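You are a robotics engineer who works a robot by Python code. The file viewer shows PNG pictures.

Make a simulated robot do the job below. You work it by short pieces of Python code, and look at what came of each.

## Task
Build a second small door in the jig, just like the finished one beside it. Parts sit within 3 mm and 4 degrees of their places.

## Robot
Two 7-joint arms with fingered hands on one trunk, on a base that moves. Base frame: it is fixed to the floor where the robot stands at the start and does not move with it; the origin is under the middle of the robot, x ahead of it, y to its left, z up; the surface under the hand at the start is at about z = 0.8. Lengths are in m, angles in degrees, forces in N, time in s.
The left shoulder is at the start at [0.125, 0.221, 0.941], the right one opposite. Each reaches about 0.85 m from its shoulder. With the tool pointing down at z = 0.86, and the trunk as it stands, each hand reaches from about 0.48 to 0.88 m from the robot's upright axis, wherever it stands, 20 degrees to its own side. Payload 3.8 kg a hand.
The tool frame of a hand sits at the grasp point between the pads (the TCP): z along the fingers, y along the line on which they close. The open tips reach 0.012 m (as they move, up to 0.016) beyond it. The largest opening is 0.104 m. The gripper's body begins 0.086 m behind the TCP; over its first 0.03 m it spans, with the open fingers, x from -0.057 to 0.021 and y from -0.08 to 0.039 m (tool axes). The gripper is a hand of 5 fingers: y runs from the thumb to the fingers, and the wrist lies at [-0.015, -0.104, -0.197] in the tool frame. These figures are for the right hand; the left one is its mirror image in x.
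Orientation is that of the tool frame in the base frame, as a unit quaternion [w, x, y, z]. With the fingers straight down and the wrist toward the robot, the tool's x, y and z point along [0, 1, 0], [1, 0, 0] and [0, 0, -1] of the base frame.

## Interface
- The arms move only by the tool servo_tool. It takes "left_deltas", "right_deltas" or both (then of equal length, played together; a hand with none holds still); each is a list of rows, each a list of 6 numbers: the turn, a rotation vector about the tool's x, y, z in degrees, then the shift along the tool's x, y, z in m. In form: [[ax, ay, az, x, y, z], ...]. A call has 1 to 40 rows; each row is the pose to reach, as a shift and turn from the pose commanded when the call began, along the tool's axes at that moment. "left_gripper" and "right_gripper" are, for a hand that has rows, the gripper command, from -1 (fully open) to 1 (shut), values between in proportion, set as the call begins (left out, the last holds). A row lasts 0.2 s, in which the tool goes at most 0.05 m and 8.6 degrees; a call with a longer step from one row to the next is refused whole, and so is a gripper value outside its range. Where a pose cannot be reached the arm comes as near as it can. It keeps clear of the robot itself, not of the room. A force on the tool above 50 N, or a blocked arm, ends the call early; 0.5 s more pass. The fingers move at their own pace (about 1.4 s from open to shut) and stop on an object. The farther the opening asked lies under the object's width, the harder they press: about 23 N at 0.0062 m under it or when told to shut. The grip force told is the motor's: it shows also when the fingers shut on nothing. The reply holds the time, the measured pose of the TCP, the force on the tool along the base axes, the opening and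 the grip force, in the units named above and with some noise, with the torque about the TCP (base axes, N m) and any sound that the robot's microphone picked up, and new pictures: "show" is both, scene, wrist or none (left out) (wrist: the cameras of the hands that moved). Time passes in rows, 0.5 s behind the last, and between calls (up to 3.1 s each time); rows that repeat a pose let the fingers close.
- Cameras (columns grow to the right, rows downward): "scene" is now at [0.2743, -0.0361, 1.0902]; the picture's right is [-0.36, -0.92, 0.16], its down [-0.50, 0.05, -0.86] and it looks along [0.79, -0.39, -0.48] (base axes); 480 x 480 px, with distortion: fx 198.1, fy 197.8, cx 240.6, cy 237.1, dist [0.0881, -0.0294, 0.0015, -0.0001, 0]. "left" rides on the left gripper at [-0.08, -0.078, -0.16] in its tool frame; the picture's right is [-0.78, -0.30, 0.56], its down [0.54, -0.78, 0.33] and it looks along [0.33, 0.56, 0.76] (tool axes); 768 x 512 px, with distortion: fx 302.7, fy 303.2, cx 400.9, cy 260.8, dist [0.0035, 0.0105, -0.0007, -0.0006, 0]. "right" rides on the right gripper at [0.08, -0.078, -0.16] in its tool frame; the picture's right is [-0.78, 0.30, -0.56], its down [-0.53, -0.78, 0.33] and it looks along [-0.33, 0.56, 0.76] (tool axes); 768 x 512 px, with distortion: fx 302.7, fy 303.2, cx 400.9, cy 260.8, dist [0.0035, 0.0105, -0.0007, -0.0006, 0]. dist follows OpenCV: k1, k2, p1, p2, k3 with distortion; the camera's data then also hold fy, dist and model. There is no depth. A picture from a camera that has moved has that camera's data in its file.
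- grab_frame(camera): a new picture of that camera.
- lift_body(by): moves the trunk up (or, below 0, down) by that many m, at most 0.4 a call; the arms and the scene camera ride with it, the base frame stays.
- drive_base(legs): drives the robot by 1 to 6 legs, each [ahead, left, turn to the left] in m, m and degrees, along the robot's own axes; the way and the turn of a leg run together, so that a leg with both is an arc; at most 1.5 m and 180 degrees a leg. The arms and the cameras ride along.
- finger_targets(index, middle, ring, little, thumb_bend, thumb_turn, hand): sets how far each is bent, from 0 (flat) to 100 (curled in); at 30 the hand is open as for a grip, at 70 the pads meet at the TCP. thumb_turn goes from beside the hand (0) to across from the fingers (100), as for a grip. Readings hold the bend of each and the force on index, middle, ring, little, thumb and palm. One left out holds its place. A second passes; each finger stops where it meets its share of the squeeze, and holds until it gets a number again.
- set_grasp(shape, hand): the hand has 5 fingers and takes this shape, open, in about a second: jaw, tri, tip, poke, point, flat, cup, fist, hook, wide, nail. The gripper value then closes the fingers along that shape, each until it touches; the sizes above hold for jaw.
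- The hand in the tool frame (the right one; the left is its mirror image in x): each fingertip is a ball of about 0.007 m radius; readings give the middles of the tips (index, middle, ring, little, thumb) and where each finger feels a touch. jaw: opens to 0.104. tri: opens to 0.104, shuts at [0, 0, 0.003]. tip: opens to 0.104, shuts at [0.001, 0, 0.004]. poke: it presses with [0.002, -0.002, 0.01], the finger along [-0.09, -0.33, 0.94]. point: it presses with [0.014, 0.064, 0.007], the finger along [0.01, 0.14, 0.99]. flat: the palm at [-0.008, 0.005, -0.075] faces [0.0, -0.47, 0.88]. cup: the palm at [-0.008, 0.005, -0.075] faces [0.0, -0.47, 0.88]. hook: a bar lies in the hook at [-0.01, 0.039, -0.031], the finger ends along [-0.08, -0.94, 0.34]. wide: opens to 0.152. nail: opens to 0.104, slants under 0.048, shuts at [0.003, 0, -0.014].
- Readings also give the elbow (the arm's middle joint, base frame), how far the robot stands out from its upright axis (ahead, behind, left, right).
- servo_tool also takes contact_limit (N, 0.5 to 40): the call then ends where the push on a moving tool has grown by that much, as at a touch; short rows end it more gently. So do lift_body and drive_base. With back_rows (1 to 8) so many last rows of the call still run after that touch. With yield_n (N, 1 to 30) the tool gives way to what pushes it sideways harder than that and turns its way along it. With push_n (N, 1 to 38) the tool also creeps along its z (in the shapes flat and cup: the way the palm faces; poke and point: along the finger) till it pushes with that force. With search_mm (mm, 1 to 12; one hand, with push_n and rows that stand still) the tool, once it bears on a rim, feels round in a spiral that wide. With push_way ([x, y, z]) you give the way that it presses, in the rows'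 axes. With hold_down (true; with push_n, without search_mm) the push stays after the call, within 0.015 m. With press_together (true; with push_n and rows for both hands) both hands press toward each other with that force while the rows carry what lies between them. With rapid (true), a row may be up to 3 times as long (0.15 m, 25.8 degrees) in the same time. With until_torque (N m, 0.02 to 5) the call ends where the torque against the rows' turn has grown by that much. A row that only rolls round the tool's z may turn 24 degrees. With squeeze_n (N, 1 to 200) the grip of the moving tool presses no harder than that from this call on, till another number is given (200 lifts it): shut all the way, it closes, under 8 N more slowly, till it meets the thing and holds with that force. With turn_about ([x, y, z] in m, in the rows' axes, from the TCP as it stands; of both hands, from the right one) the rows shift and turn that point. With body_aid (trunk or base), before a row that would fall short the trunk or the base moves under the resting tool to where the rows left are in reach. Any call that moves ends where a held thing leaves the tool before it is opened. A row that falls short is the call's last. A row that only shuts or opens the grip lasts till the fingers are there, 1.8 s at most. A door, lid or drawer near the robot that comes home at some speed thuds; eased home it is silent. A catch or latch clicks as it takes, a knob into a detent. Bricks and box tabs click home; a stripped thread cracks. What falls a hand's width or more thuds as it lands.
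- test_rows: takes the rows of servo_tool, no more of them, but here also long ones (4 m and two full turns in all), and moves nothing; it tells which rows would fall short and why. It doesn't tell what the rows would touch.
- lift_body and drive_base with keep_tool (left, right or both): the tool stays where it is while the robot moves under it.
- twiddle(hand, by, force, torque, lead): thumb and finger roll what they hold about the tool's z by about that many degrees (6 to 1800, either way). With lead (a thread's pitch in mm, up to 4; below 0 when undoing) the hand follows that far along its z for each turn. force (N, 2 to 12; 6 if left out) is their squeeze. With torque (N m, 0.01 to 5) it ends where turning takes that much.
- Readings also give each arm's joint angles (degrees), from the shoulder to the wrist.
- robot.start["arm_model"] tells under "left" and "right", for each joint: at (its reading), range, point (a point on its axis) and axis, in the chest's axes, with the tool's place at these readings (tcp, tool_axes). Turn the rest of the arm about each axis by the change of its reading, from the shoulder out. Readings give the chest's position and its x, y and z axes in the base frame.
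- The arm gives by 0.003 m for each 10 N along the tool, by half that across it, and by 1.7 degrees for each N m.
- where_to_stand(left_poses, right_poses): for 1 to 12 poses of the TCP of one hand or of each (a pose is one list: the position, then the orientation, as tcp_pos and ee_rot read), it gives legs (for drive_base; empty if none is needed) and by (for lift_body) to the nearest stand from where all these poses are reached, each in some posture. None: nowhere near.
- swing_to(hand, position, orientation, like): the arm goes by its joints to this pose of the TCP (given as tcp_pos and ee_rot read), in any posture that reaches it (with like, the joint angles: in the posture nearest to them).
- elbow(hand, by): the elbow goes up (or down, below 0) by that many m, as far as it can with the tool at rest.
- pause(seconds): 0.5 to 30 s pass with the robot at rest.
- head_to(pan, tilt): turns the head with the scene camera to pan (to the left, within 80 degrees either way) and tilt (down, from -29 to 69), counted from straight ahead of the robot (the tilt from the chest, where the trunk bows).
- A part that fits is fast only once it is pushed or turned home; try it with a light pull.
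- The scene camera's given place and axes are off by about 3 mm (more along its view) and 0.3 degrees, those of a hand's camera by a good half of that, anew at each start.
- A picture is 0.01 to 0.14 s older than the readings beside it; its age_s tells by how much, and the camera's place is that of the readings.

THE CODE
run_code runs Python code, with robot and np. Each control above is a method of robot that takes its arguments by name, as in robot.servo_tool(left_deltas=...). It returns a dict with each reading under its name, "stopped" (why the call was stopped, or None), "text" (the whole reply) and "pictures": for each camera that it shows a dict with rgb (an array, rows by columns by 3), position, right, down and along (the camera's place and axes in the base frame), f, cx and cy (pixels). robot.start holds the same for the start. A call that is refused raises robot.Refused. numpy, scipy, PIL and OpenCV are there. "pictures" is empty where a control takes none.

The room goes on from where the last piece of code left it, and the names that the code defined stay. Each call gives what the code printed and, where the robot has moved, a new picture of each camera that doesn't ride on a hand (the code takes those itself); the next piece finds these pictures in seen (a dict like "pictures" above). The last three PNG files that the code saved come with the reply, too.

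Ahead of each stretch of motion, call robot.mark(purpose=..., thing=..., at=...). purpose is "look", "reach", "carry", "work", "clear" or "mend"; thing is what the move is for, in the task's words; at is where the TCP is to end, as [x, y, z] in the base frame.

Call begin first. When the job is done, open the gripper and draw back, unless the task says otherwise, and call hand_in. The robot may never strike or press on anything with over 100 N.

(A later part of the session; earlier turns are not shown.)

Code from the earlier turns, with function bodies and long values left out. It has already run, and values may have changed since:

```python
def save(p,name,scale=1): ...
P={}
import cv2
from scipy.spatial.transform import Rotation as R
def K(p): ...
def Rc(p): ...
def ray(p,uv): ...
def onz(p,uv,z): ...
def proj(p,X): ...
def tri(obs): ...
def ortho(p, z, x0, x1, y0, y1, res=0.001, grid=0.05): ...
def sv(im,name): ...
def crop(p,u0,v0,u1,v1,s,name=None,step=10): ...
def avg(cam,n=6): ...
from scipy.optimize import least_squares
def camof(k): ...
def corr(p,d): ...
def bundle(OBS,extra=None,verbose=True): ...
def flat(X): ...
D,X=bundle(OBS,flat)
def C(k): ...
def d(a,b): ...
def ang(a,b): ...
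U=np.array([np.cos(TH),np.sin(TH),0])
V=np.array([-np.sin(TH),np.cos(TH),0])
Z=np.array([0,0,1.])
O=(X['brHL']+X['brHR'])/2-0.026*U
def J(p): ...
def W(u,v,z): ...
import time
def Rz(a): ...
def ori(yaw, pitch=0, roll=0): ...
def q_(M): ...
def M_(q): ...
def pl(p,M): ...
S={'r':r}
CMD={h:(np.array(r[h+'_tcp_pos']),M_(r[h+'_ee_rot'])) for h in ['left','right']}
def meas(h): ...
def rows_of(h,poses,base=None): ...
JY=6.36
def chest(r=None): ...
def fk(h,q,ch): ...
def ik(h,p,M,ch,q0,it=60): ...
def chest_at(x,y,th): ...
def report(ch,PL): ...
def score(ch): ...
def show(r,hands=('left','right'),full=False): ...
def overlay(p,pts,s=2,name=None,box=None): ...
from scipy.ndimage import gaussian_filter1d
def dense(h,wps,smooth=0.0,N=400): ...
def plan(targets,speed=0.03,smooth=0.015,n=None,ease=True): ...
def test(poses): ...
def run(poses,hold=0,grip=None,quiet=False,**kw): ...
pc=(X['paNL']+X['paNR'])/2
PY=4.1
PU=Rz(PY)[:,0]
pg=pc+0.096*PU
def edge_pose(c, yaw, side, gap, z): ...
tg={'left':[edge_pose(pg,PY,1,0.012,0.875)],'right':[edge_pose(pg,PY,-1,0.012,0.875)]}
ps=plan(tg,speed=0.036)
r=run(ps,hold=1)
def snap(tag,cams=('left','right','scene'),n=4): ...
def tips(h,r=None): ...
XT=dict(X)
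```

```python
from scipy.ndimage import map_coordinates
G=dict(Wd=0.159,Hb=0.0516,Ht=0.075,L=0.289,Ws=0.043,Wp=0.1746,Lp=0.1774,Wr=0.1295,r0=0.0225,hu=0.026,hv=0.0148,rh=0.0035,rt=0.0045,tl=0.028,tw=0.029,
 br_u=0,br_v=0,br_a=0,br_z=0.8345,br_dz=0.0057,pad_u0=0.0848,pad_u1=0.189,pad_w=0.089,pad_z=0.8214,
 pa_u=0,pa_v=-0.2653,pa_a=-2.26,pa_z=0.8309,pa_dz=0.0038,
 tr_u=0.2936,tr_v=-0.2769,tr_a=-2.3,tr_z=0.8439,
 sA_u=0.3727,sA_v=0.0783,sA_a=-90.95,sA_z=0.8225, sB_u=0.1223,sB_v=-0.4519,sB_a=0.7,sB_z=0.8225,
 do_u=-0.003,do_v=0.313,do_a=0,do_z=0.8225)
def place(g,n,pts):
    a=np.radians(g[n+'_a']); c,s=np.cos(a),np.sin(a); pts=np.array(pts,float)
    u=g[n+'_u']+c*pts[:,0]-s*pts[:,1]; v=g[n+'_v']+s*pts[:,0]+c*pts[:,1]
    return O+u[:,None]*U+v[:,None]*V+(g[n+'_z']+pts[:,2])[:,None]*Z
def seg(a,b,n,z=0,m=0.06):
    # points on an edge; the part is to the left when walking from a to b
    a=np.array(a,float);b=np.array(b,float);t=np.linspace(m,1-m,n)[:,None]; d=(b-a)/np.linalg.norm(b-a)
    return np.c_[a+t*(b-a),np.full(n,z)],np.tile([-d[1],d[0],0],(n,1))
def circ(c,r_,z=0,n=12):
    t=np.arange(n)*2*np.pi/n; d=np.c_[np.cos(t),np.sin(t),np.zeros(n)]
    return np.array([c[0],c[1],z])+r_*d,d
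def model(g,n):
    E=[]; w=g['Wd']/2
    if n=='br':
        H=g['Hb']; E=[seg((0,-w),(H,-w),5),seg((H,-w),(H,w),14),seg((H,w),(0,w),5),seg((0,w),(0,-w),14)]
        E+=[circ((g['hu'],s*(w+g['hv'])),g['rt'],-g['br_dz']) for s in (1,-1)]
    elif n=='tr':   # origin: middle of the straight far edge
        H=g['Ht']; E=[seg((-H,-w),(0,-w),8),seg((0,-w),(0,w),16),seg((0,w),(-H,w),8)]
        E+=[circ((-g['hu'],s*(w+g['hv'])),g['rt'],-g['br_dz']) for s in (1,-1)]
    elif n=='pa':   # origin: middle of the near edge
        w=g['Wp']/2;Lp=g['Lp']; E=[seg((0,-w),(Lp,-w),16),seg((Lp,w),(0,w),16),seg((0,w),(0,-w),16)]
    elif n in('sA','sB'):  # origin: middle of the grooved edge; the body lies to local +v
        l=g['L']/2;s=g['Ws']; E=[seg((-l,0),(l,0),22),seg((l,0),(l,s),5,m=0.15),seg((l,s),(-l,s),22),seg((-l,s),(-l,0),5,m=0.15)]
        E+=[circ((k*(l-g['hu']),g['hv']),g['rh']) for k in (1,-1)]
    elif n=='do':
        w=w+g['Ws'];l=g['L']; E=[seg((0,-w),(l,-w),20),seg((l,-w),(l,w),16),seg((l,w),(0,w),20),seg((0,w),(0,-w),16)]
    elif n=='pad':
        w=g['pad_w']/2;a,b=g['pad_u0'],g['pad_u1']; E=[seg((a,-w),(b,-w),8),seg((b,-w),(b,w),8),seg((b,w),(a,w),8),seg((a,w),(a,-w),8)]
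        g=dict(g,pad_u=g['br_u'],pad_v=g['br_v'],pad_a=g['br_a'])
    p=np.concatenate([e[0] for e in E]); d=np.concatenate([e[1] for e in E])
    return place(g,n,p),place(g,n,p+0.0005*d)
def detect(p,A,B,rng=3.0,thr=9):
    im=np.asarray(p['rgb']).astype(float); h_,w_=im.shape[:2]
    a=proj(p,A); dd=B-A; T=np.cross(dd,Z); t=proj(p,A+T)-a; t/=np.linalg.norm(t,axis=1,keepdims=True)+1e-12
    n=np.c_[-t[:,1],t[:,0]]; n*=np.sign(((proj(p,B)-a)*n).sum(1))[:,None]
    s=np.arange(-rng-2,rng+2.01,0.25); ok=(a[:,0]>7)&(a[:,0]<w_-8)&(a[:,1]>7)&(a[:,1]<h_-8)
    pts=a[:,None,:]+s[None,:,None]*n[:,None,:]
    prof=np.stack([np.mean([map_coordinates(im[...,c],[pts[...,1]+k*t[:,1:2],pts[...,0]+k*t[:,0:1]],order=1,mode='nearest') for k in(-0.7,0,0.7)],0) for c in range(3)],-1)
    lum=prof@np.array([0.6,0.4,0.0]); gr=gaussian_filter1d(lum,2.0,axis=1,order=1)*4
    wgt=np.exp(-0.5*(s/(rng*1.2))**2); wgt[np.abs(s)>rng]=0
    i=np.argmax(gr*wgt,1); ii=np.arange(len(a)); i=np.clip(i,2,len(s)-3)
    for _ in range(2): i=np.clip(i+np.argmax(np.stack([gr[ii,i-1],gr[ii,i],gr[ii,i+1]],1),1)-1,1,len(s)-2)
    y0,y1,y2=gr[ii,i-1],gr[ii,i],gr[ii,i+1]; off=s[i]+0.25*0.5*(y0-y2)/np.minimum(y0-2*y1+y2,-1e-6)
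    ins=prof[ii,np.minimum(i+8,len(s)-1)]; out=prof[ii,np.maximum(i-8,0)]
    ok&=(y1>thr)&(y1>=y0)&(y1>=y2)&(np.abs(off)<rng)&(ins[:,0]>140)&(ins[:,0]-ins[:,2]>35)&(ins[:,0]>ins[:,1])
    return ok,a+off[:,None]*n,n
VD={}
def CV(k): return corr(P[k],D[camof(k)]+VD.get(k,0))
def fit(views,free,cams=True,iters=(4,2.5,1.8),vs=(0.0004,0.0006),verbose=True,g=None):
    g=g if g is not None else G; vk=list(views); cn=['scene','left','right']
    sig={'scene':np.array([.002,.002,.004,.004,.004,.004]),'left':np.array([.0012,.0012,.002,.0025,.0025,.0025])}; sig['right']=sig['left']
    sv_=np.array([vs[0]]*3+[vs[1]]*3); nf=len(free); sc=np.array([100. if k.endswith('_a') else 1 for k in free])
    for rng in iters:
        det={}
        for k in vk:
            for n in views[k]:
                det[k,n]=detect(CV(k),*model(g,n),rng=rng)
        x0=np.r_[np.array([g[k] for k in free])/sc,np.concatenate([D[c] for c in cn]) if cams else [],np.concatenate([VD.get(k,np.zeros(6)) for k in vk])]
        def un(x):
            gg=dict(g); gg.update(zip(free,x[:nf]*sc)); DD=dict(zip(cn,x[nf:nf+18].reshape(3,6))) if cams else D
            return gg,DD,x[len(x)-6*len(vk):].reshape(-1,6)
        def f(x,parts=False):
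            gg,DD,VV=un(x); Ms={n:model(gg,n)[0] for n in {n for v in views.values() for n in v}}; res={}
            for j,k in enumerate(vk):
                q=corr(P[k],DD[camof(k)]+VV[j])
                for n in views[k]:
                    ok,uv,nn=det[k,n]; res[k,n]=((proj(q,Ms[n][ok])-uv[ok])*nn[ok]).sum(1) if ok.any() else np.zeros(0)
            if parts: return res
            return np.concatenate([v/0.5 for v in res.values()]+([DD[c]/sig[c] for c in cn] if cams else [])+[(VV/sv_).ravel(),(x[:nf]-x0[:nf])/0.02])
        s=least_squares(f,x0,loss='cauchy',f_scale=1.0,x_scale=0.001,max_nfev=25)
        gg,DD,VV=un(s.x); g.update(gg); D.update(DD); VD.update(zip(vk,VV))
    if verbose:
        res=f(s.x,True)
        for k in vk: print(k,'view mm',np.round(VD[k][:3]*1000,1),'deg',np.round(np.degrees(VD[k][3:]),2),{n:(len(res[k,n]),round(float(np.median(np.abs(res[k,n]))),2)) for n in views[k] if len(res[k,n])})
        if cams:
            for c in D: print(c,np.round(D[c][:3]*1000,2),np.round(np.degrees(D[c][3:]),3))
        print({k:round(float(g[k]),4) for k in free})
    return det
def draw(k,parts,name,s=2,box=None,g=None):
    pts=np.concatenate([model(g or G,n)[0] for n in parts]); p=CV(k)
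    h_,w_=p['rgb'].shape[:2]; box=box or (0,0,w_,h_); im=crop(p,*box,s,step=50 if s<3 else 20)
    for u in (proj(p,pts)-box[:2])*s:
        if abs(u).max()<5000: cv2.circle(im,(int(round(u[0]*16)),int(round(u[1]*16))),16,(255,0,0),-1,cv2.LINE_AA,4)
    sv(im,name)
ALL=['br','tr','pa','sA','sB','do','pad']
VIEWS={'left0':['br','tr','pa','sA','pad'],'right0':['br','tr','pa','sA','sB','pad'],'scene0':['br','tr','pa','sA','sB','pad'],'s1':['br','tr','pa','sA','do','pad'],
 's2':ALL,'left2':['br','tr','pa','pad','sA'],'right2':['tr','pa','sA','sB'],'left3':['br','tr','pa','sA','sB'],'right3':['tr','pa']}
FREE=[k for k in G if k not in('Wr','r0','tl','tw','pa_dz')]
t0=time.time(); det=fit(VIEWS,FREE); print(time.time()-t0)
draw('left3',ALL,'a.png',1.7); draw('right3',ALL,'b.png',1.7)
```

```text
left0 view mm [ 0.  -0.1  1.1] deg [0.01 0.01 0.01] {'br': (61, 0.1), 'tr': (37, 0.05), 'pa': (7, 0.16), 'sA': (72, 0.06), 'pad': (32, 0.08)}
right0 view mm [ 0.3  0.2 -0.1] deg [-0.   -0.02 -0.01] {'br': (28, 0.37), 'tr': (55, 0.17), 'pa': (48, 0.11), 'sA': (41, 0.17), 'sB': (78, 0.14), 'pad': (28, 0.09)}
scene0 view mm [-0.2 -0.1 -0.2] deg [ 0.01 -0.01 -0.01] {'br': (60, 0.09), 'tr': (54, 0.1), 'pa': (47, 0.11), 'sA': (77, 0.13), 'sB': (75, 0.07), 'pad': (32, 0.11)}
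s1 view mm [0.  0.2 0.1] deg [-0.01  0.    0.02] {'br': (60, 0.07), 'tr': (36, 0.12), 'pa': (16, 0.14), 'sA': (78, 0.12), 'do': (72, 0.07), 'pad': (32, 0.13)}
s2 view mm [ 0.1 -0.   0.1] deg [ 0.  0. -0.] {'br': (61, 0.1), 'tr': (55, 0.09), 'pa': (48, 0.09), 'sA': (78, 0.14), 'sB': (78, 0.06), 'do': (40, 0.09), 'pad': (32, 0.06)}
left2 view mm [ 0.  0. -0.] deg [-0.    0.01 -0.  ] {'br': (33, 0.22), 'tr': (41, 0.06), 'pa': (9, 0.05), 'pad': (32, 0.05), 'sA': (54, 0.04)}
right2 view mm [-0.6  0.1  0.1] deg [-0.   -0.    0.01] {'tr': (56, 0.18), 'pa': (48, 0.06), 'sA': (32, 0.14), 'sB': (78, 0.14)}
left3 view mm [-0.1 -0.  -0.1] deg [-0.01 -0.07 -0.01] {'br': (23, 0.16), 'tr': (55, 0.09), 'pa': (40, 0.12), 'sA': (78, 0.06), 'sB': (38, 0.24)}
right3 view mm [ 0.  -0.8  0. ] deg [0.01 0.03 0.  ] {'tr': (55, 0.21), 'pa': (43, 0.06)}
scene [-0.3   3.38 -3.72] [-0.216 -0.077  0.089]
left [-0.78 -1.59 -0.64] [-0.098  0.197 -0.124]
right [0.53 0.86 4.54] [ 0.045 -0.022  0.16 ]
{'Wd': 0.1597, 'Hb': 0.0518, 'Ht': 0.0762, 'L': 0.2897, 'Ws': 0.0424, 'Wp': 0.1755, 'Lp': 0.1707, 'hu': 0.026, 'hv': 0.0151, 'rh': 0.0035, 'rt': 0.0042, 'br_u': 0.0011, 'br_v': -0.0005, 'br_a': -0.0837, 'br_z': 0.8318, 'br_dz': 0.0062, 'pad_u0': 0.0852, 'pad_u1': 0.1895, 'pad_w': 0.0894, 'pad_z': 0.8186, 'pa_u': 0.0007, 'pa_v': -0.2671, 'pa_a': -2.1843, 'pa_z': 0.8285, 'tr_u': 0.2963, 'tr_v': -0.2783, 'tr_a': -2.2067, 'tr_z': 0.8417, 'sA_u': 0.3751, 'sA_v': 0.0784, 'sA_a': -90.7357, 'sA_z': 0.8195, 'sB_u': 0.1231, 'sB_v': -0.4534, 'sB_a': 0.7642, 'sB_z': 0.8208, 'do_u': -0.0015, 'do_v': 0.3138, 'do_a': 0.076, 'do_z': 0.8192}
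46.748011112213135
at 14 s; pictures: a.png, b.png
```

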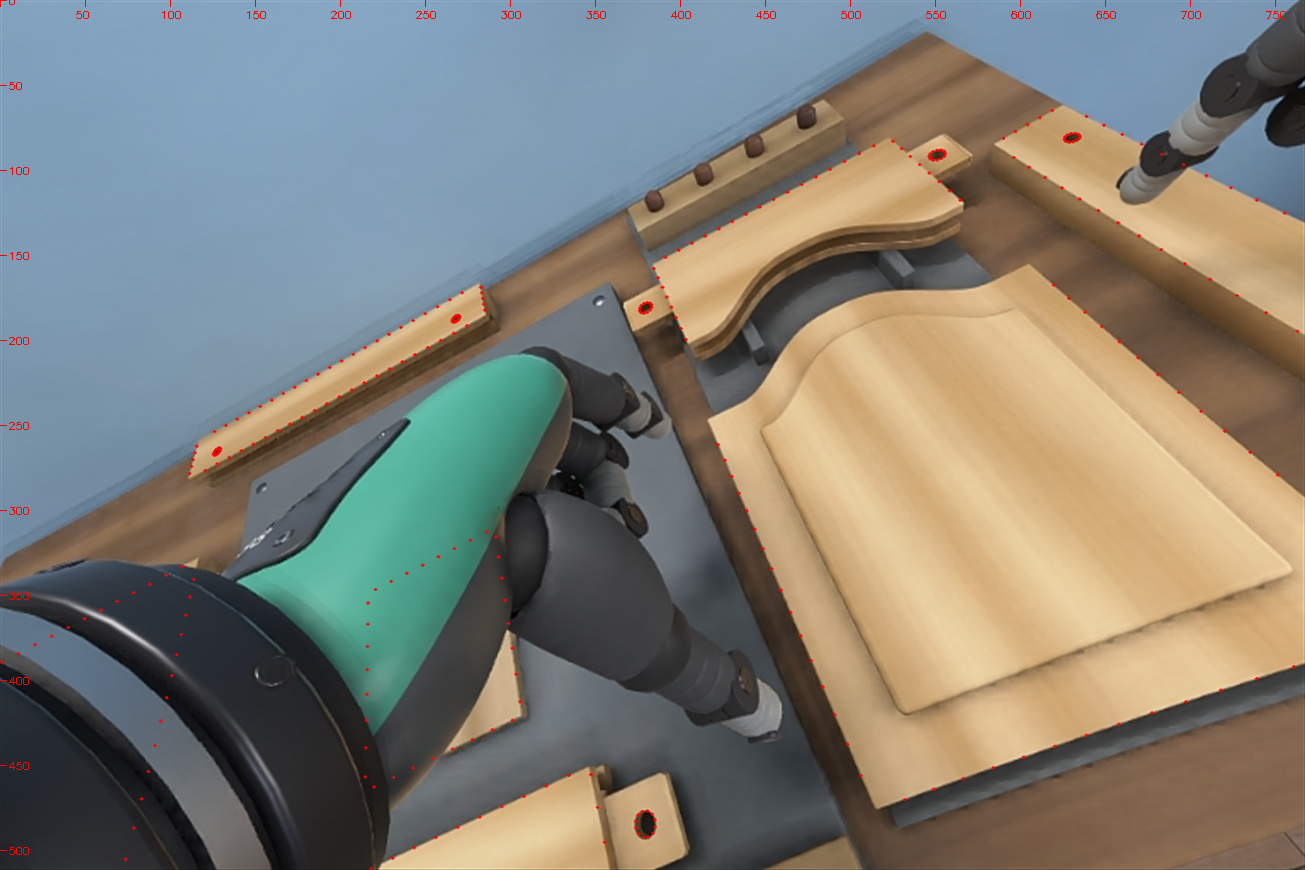

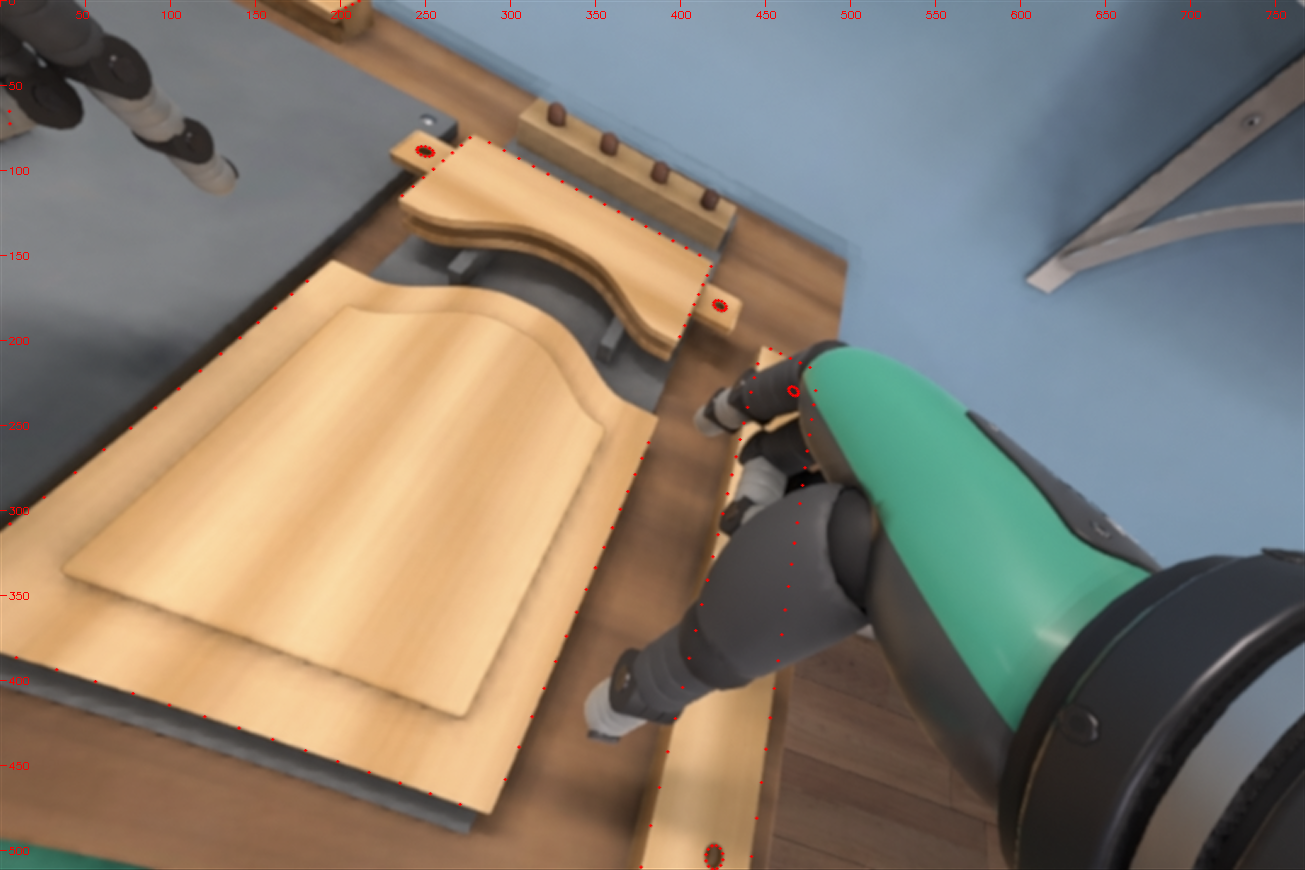

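```python
G['Lp']=0.178
a=crop(P['left3'],330,435,420,512,10); b=crop(P['left3'],490,65,590,155,10); c=crop(P['left3'],360,150,450,227,10)
sv(np.concatenate([a,c],0),'a.png'); sv(b,'b.png')
a=crop(P['right3'],130,0,250,50,9); b=crop(P['left3'],190,155,310,245,9); sv(np.concatenate([a,b],0),'c.png')
print(J(onz(CV('left3'),[(417,247.3),(606,155.5),(515,475.5),(455,223),(530,169.5)],0.8283)))
```

```text
[[ 0.1804 -0.1868  0.8283]
 [ 0.1741 -0.3618  0.8283]
 [ 0.0043 -0.1796  0.8283]
 [ 0.1848 -0.2272  0.8283]
 [ 0.1986 -0.3087  0.8283]]
at 14 s; pictures: a.png, b.png, c.png
```

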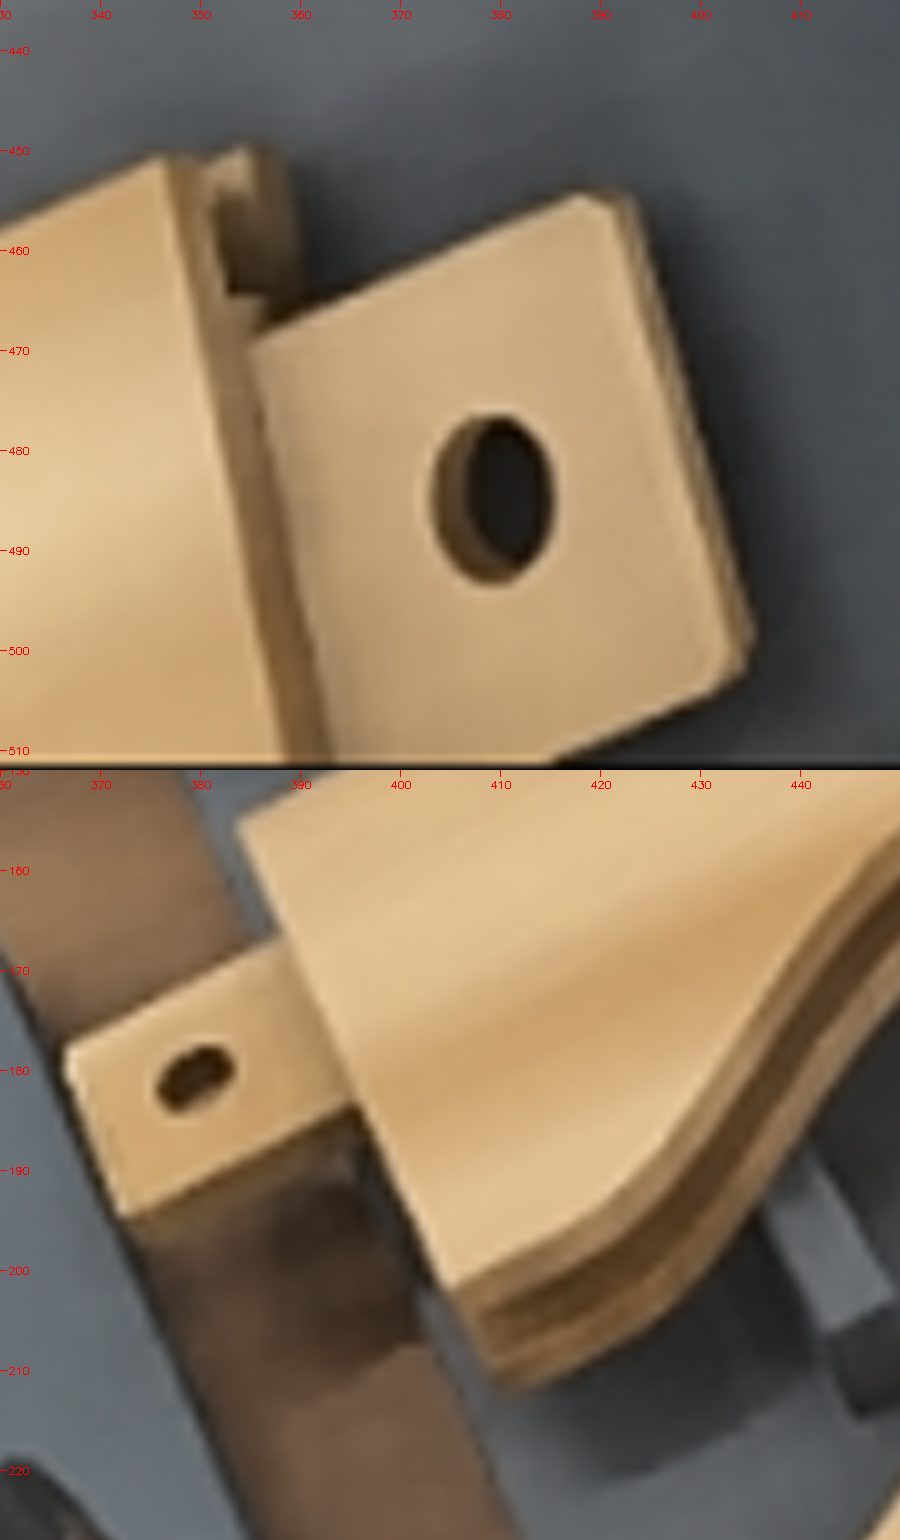

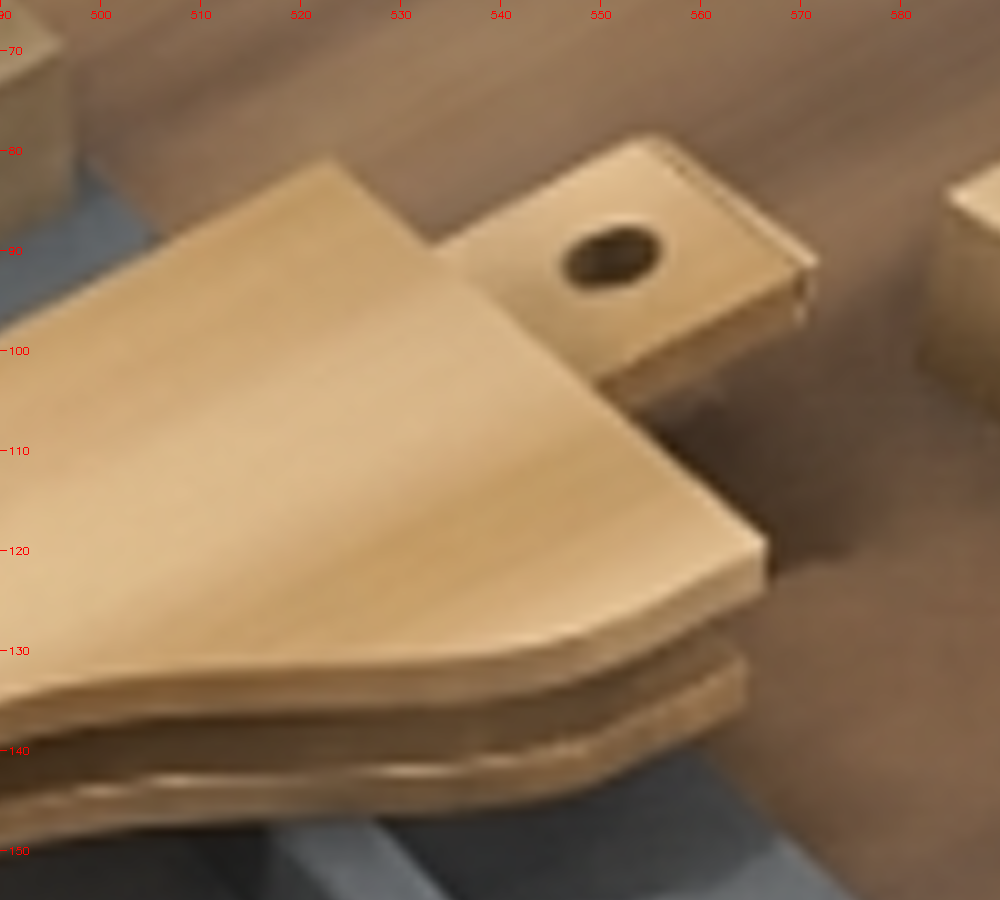

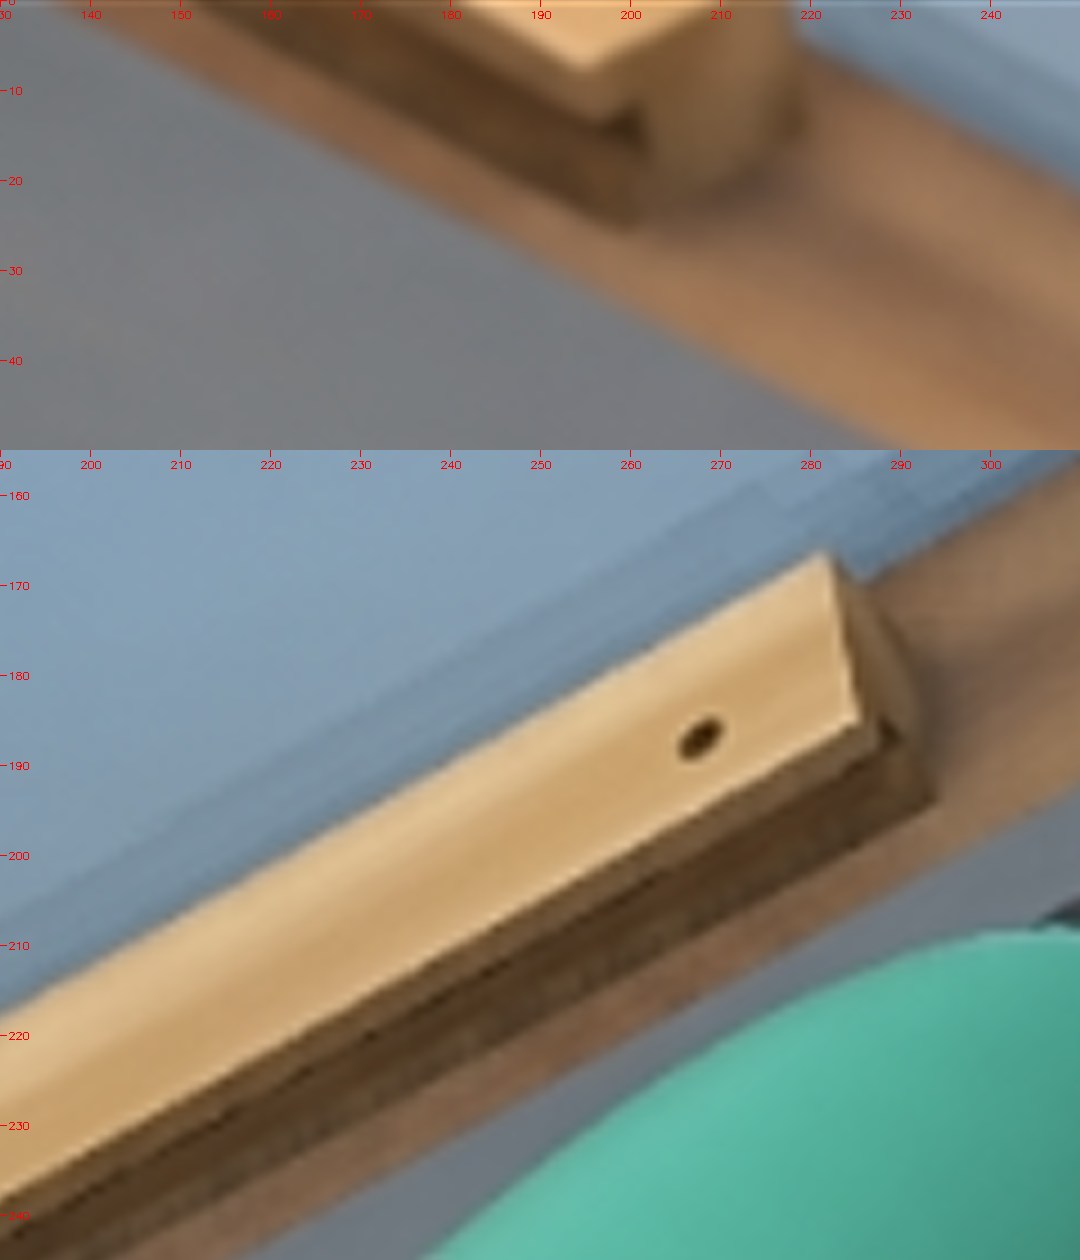

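```python
PY=JY+G['pa_a']; pg=place(G,'pa',[(0.095,0,0)])[0]
def bias(h):
    p,M=meas(h); return CMD[h][0]-p
tg={h:[edge_pose(pg,PY,s,0.007,0.845),edge_pose(pg,PY,s,0.004,0.825)] for h,s in(('left',1),('right',-1))}
print({h:bias(h) for h in tg})
r=run(plan(tg,speed=0.015),hold=2,contact_limit=8)
for h in CMD: print(h,J(tips(h)[[0,4]]))
snap('4',('left','right'),2)
draw('left4',['pa'],'a.png',1.7); draw('right4',['pa'],'b.png',1.7)
```

```text
{'left': array([-0.0008,  0.0021, -0.0011]), 'right': array([-0.0006, -0.0002,  0.0011])}
t 18.4 stopped: None
  left J [ 0.1002 -0.1748  0.8275] err mm [ 0.1 -2.8  0.6] deg [-0.1  0.2 -0.2] F [-0.2, -0.3, 0.5] M [-0.03, -0.01, -0.01] open 0.0977 grip 0.0
     q [98.4, 9.7, -87.8, 104.4, 44.5, -85.5, 104.2] elb [0.4406, 0.1697, 1.0026] ff [0.1, 0.0, 0.0, 0.1, 0.0, 0.0] bend [31.0, 93.0, 95.0, 96.0, 30.0, 97.0]
  right J [ 0.0923 -0.368   0.828 ] err mm [-0.3  1.5  1.1] deg [ 0.  -0.1 -0. ] F [-0.3, 0.2, 0.1] M [0.0, 0.0, 0.02] open 0.0977 grip 0.0
     q [120.5, 95.1, -108.2, 117.7, 87.5, -47.7, 23.6] elb [0.1581, -0.5845, 1.0337] ff [0.0, 0.0, 0.0, 0.1, 0.0, 0.1] bend [31.0, 93.0, 95.0, 96.0, 30.0, 97.0]
  > left_mean force: [0.08, -0.03, 0.02]
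  > right_mean force: [0.29, 0.03, -0.02]
  > left joints allow a turn about the tool's z of: [70.0, -90.0]
  > right joints allow a turn about the tool's z of: [170.0, -180.0]
left [[ 0.1581 -0.1783  0.8253]
 [ 0.0402 -0.1732  0.8257]]
right [[ 0.1499 -0.3696  0.8268]
 [ 0.0318 -0.3651  0.8267]]
at 19 s; pictures: scene, a.png, b.png
```

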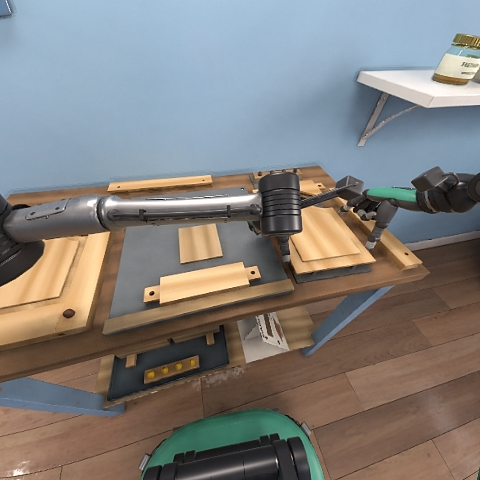

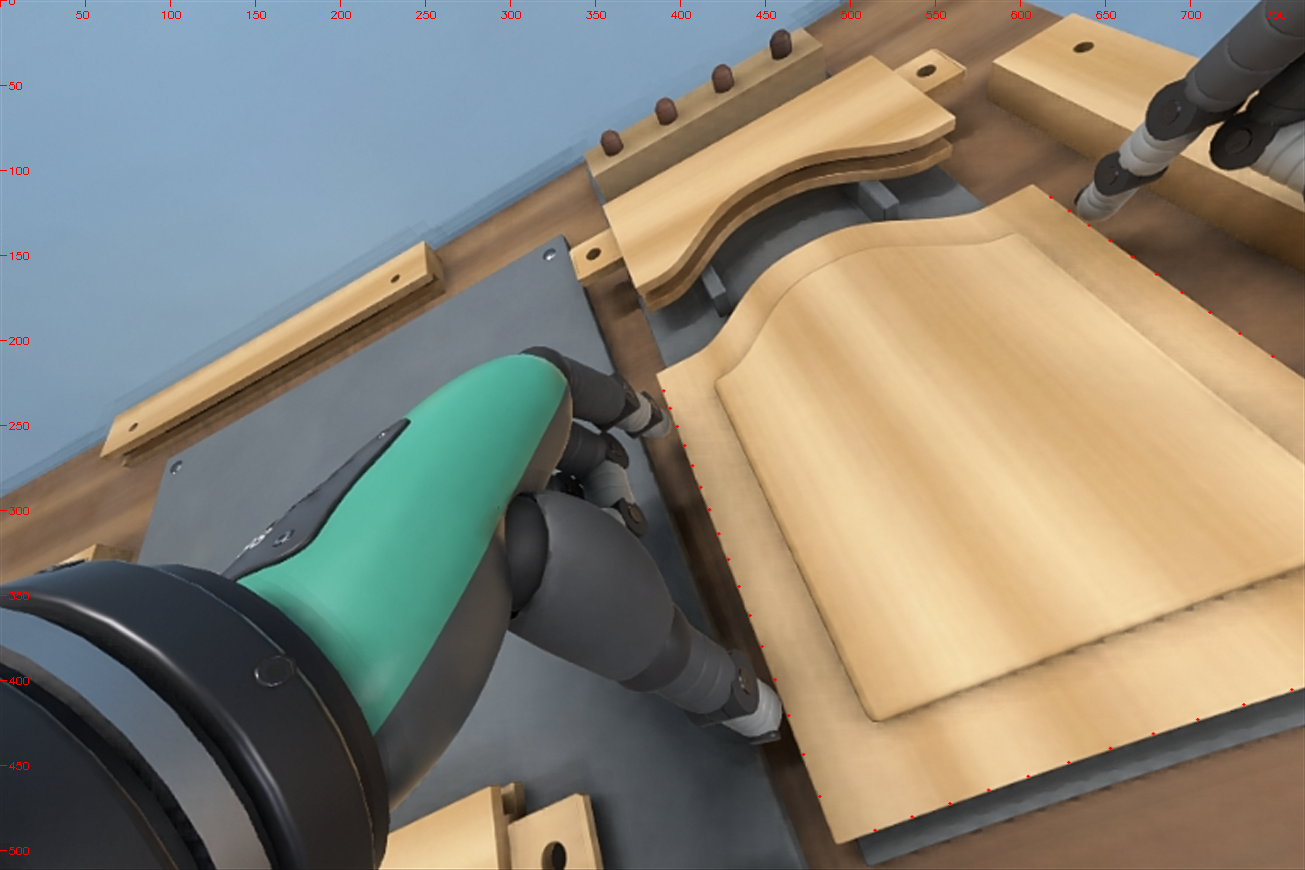

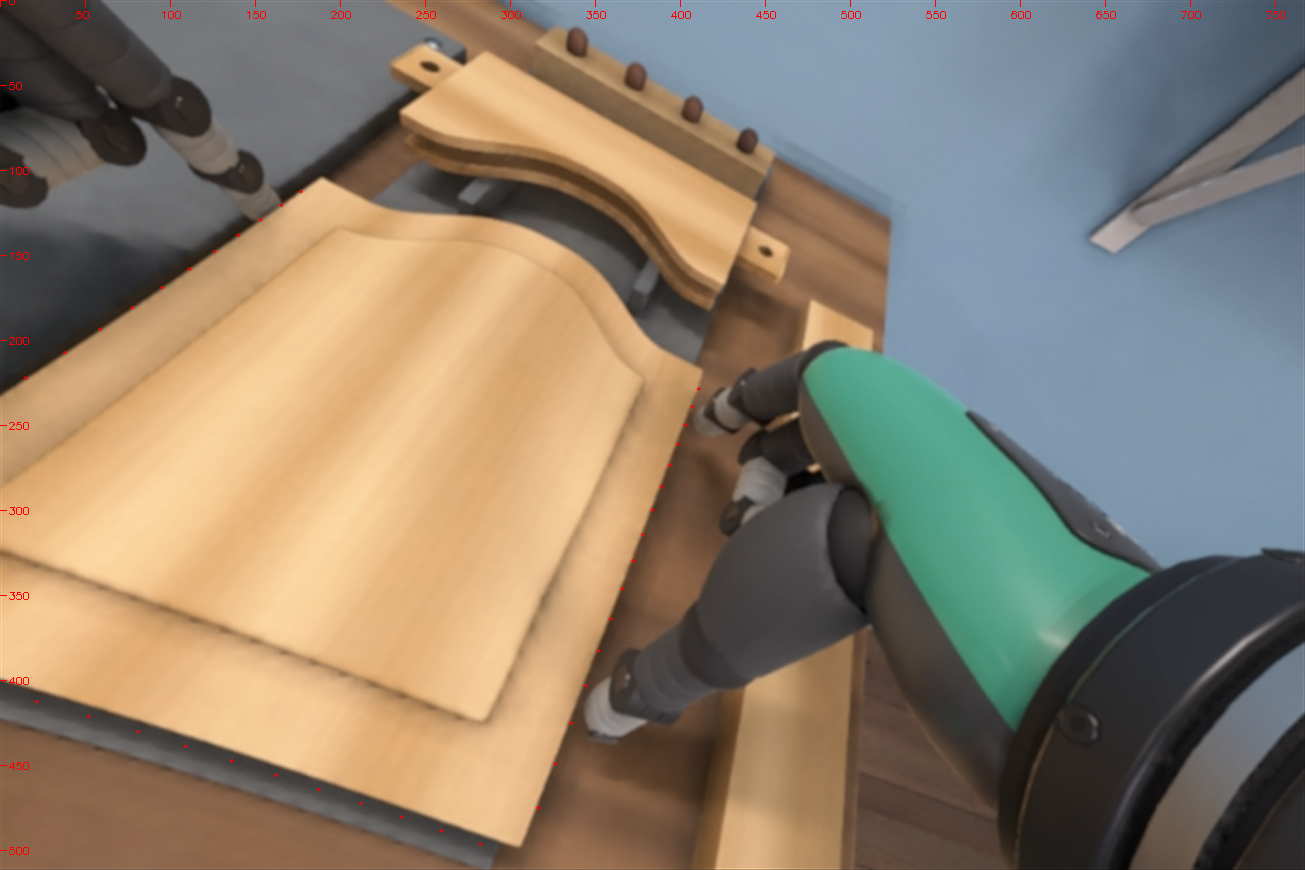

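```python
snap('4',('left','right','scene'),8)
for k in ['left4','right4']: print(k,P[k]['position'],P[k]['along'])
print([robot.grab_frame(camera='right')['pictures']['right']['position'] for _ in range(3)])
g=dict(G); fit({'left4':['br','tr','pa','sA','sB'],'right4':['tr','pa','sB']},[],cams=False,iters=(8,5,3,2),vs=(0.002,0.004),g=g)
draw('left4',ALL,'a.png',1.7,g=g); draw('right4',ALL,'b.png',1.7,g=g)
```

```text
left4 [ 0.4805 -0.2568  1.0036] [ 0.545   0.1656 -0.8219]
right4 [ 0.4897 -0.381   1.0037] [ 0.5667 -0.0829 -0.8198]
[array([ 0.4897, -0.381 ,  1.0037]), array([ 0.4897, -0.381 ,  1.0037]), array([ 0.4897, -0.381 ,  1.0037])]
left4 view mm [ 0.2 -0.2  0.7] deg [-0.05  0.11 -0.06] {'br': (11, 0.29), 'tr': (55, 0.07), 'pa': (35, 0.09), 'sA': (78, 0.09), 'sB': (32, 0.23)}
right4 view mm [ 0.   0.6 -1.8] deg [-0.07  0.08 -0.1 ] {'tr': (54, 0.13), 'pa': (38, 0.05), 'sB': (22, 0.24)}
{}
at 22 s; pictures: a.png, b.png
```

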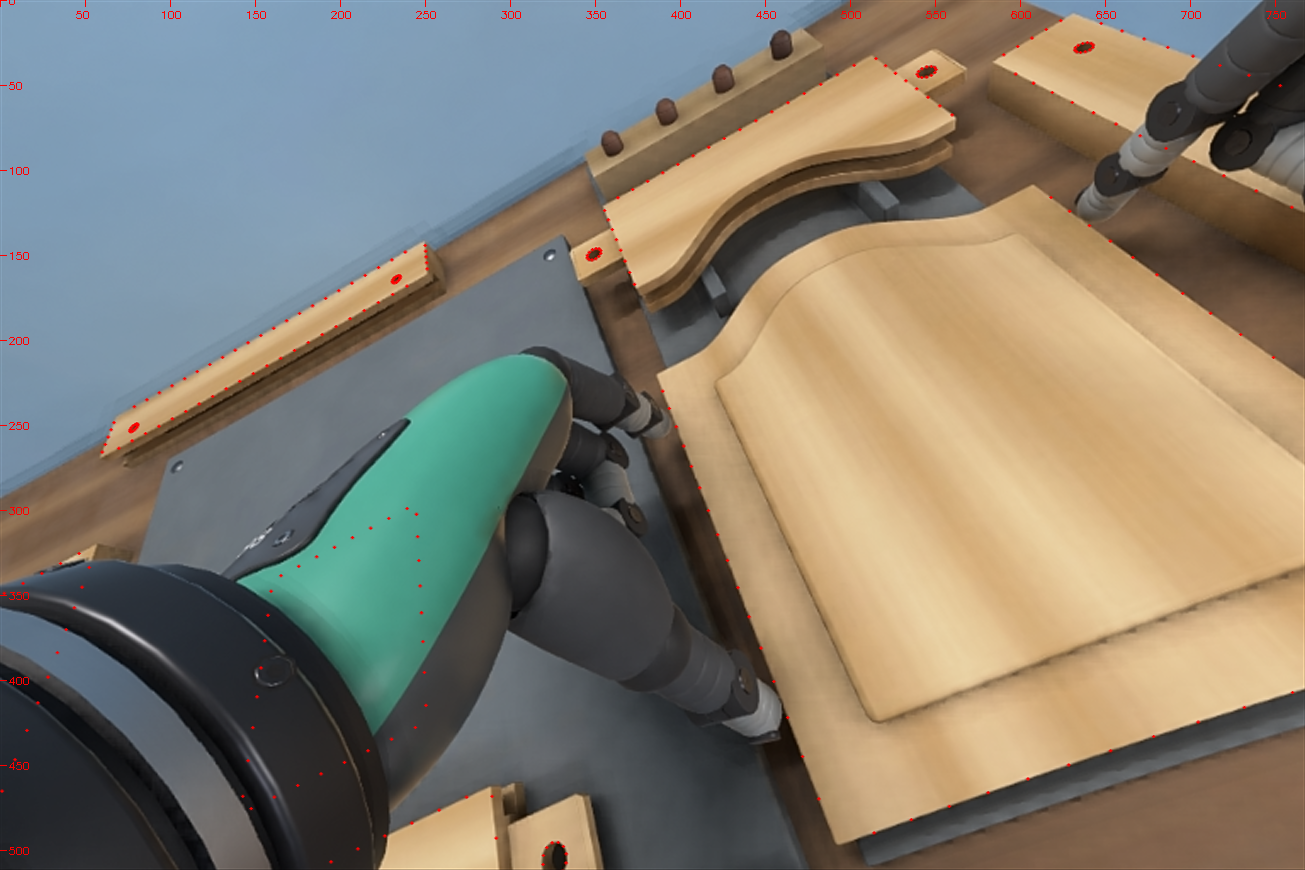

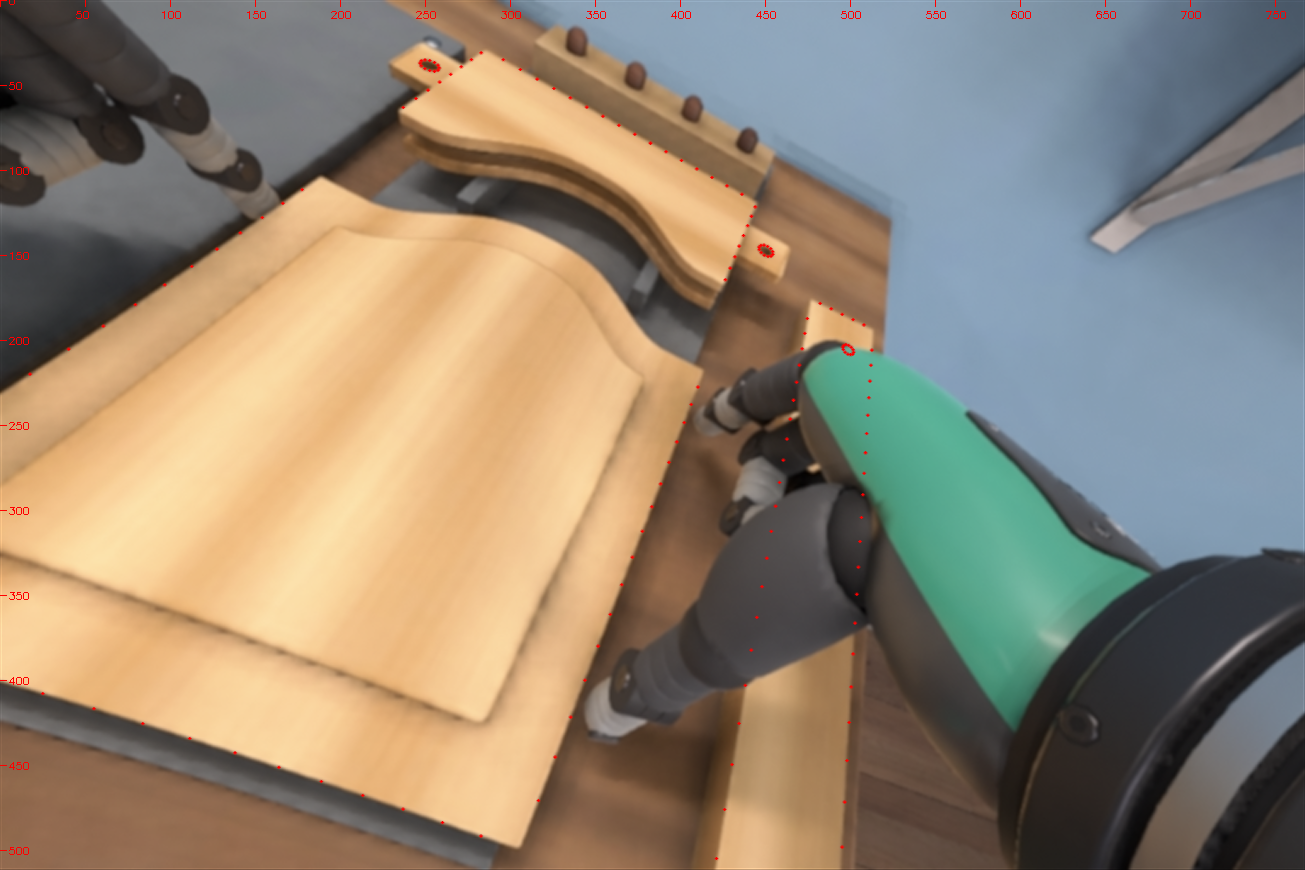

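```python
def sh(h,d,M=None): return (CMD[h][0]+np.array(d),CMD[h][1] if M is None else M)
r=run({'left':[sh('left',[0,0,0])]*2,'right':[sh('right',[0,0,-0.002]),sh('right',[0,0,-0.0032])]},hold=6,push_n=6,press_together=True)
for h in CMD: print(h,J(tips(h)[[0,4]]))
snap('5',('left','right'),3)
draw('left5',['pa'],'a.png',1.7); draw('right5',['pa'],'b.png',1.7)
```

```text
t 25.8 stopped: None
  left J [ 0.1005 -0.179   0.8267] err mm [ 0.4 -7.  -0.2] deg [ 0.2  0.2 -0. ] F [-0.1, 7.1, -0.3] M [0.03, -0.06, 0.01] open 0.096 grip 0.1
     q [98.4, 8.5, -87.7, 103.1, 44.4, -85.7, 104.0] elb [0.4421, 0.1677, 1.0031] ff [3.7, 0.1, 0.0, 0.0, 3.7, 0.0] bend [33.0, 93.0, 95.0, 96.0, 28.0, 98.0]
  right J [ 0.0934 -0.3644  0.8251] err mm [0.8 5.1 1.4] deg [ 0.  -0.1 -0.2] F [-0.2, -6.8, -1.1] M [0.01, 0.05, -0.03] open 0.0951 grip 0.1
     q [119.9, 94.8, -108.2, 118.4, 86.1, -47.2, 25.2] elb [0.1558, -0.5857, 1.0314] ff [4.0, 0.0, 0.0, 0.1, 3.1, 0.0] bend [33.0, 93.0, 95.0, 96.0, 30.0, 98.0]
  > left_mean force: [-0.41, 5.09, 0.8]
  > left_touch: [[-0.0051, 0.0563, 0.0035], -, -, -, [-0.0048, -0.06, 0.0029]]
  > right_mean force: [0.43, -4.49, -0.05]
  > right_touch: [[0.0043, 0.0573, 0.0028], -, -, -, [0.0044, -0.0598, 0.0032]]
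  > left joints allow a turn about the tool's z of: [70.0, -100.0]
  > right joints allow a turn about the tool's z of: [150.0, -180.0]
left [[ 0.1571 -0.1818  0.8237]
 [ 0.0409 -0.1757  0.8253]]
right [[ 0.1505 -0.3669  0.8229]
 [ 0.0336 -0.3637  0.8232]]
at 26 s; pictures: scene, a.png, b.png
```

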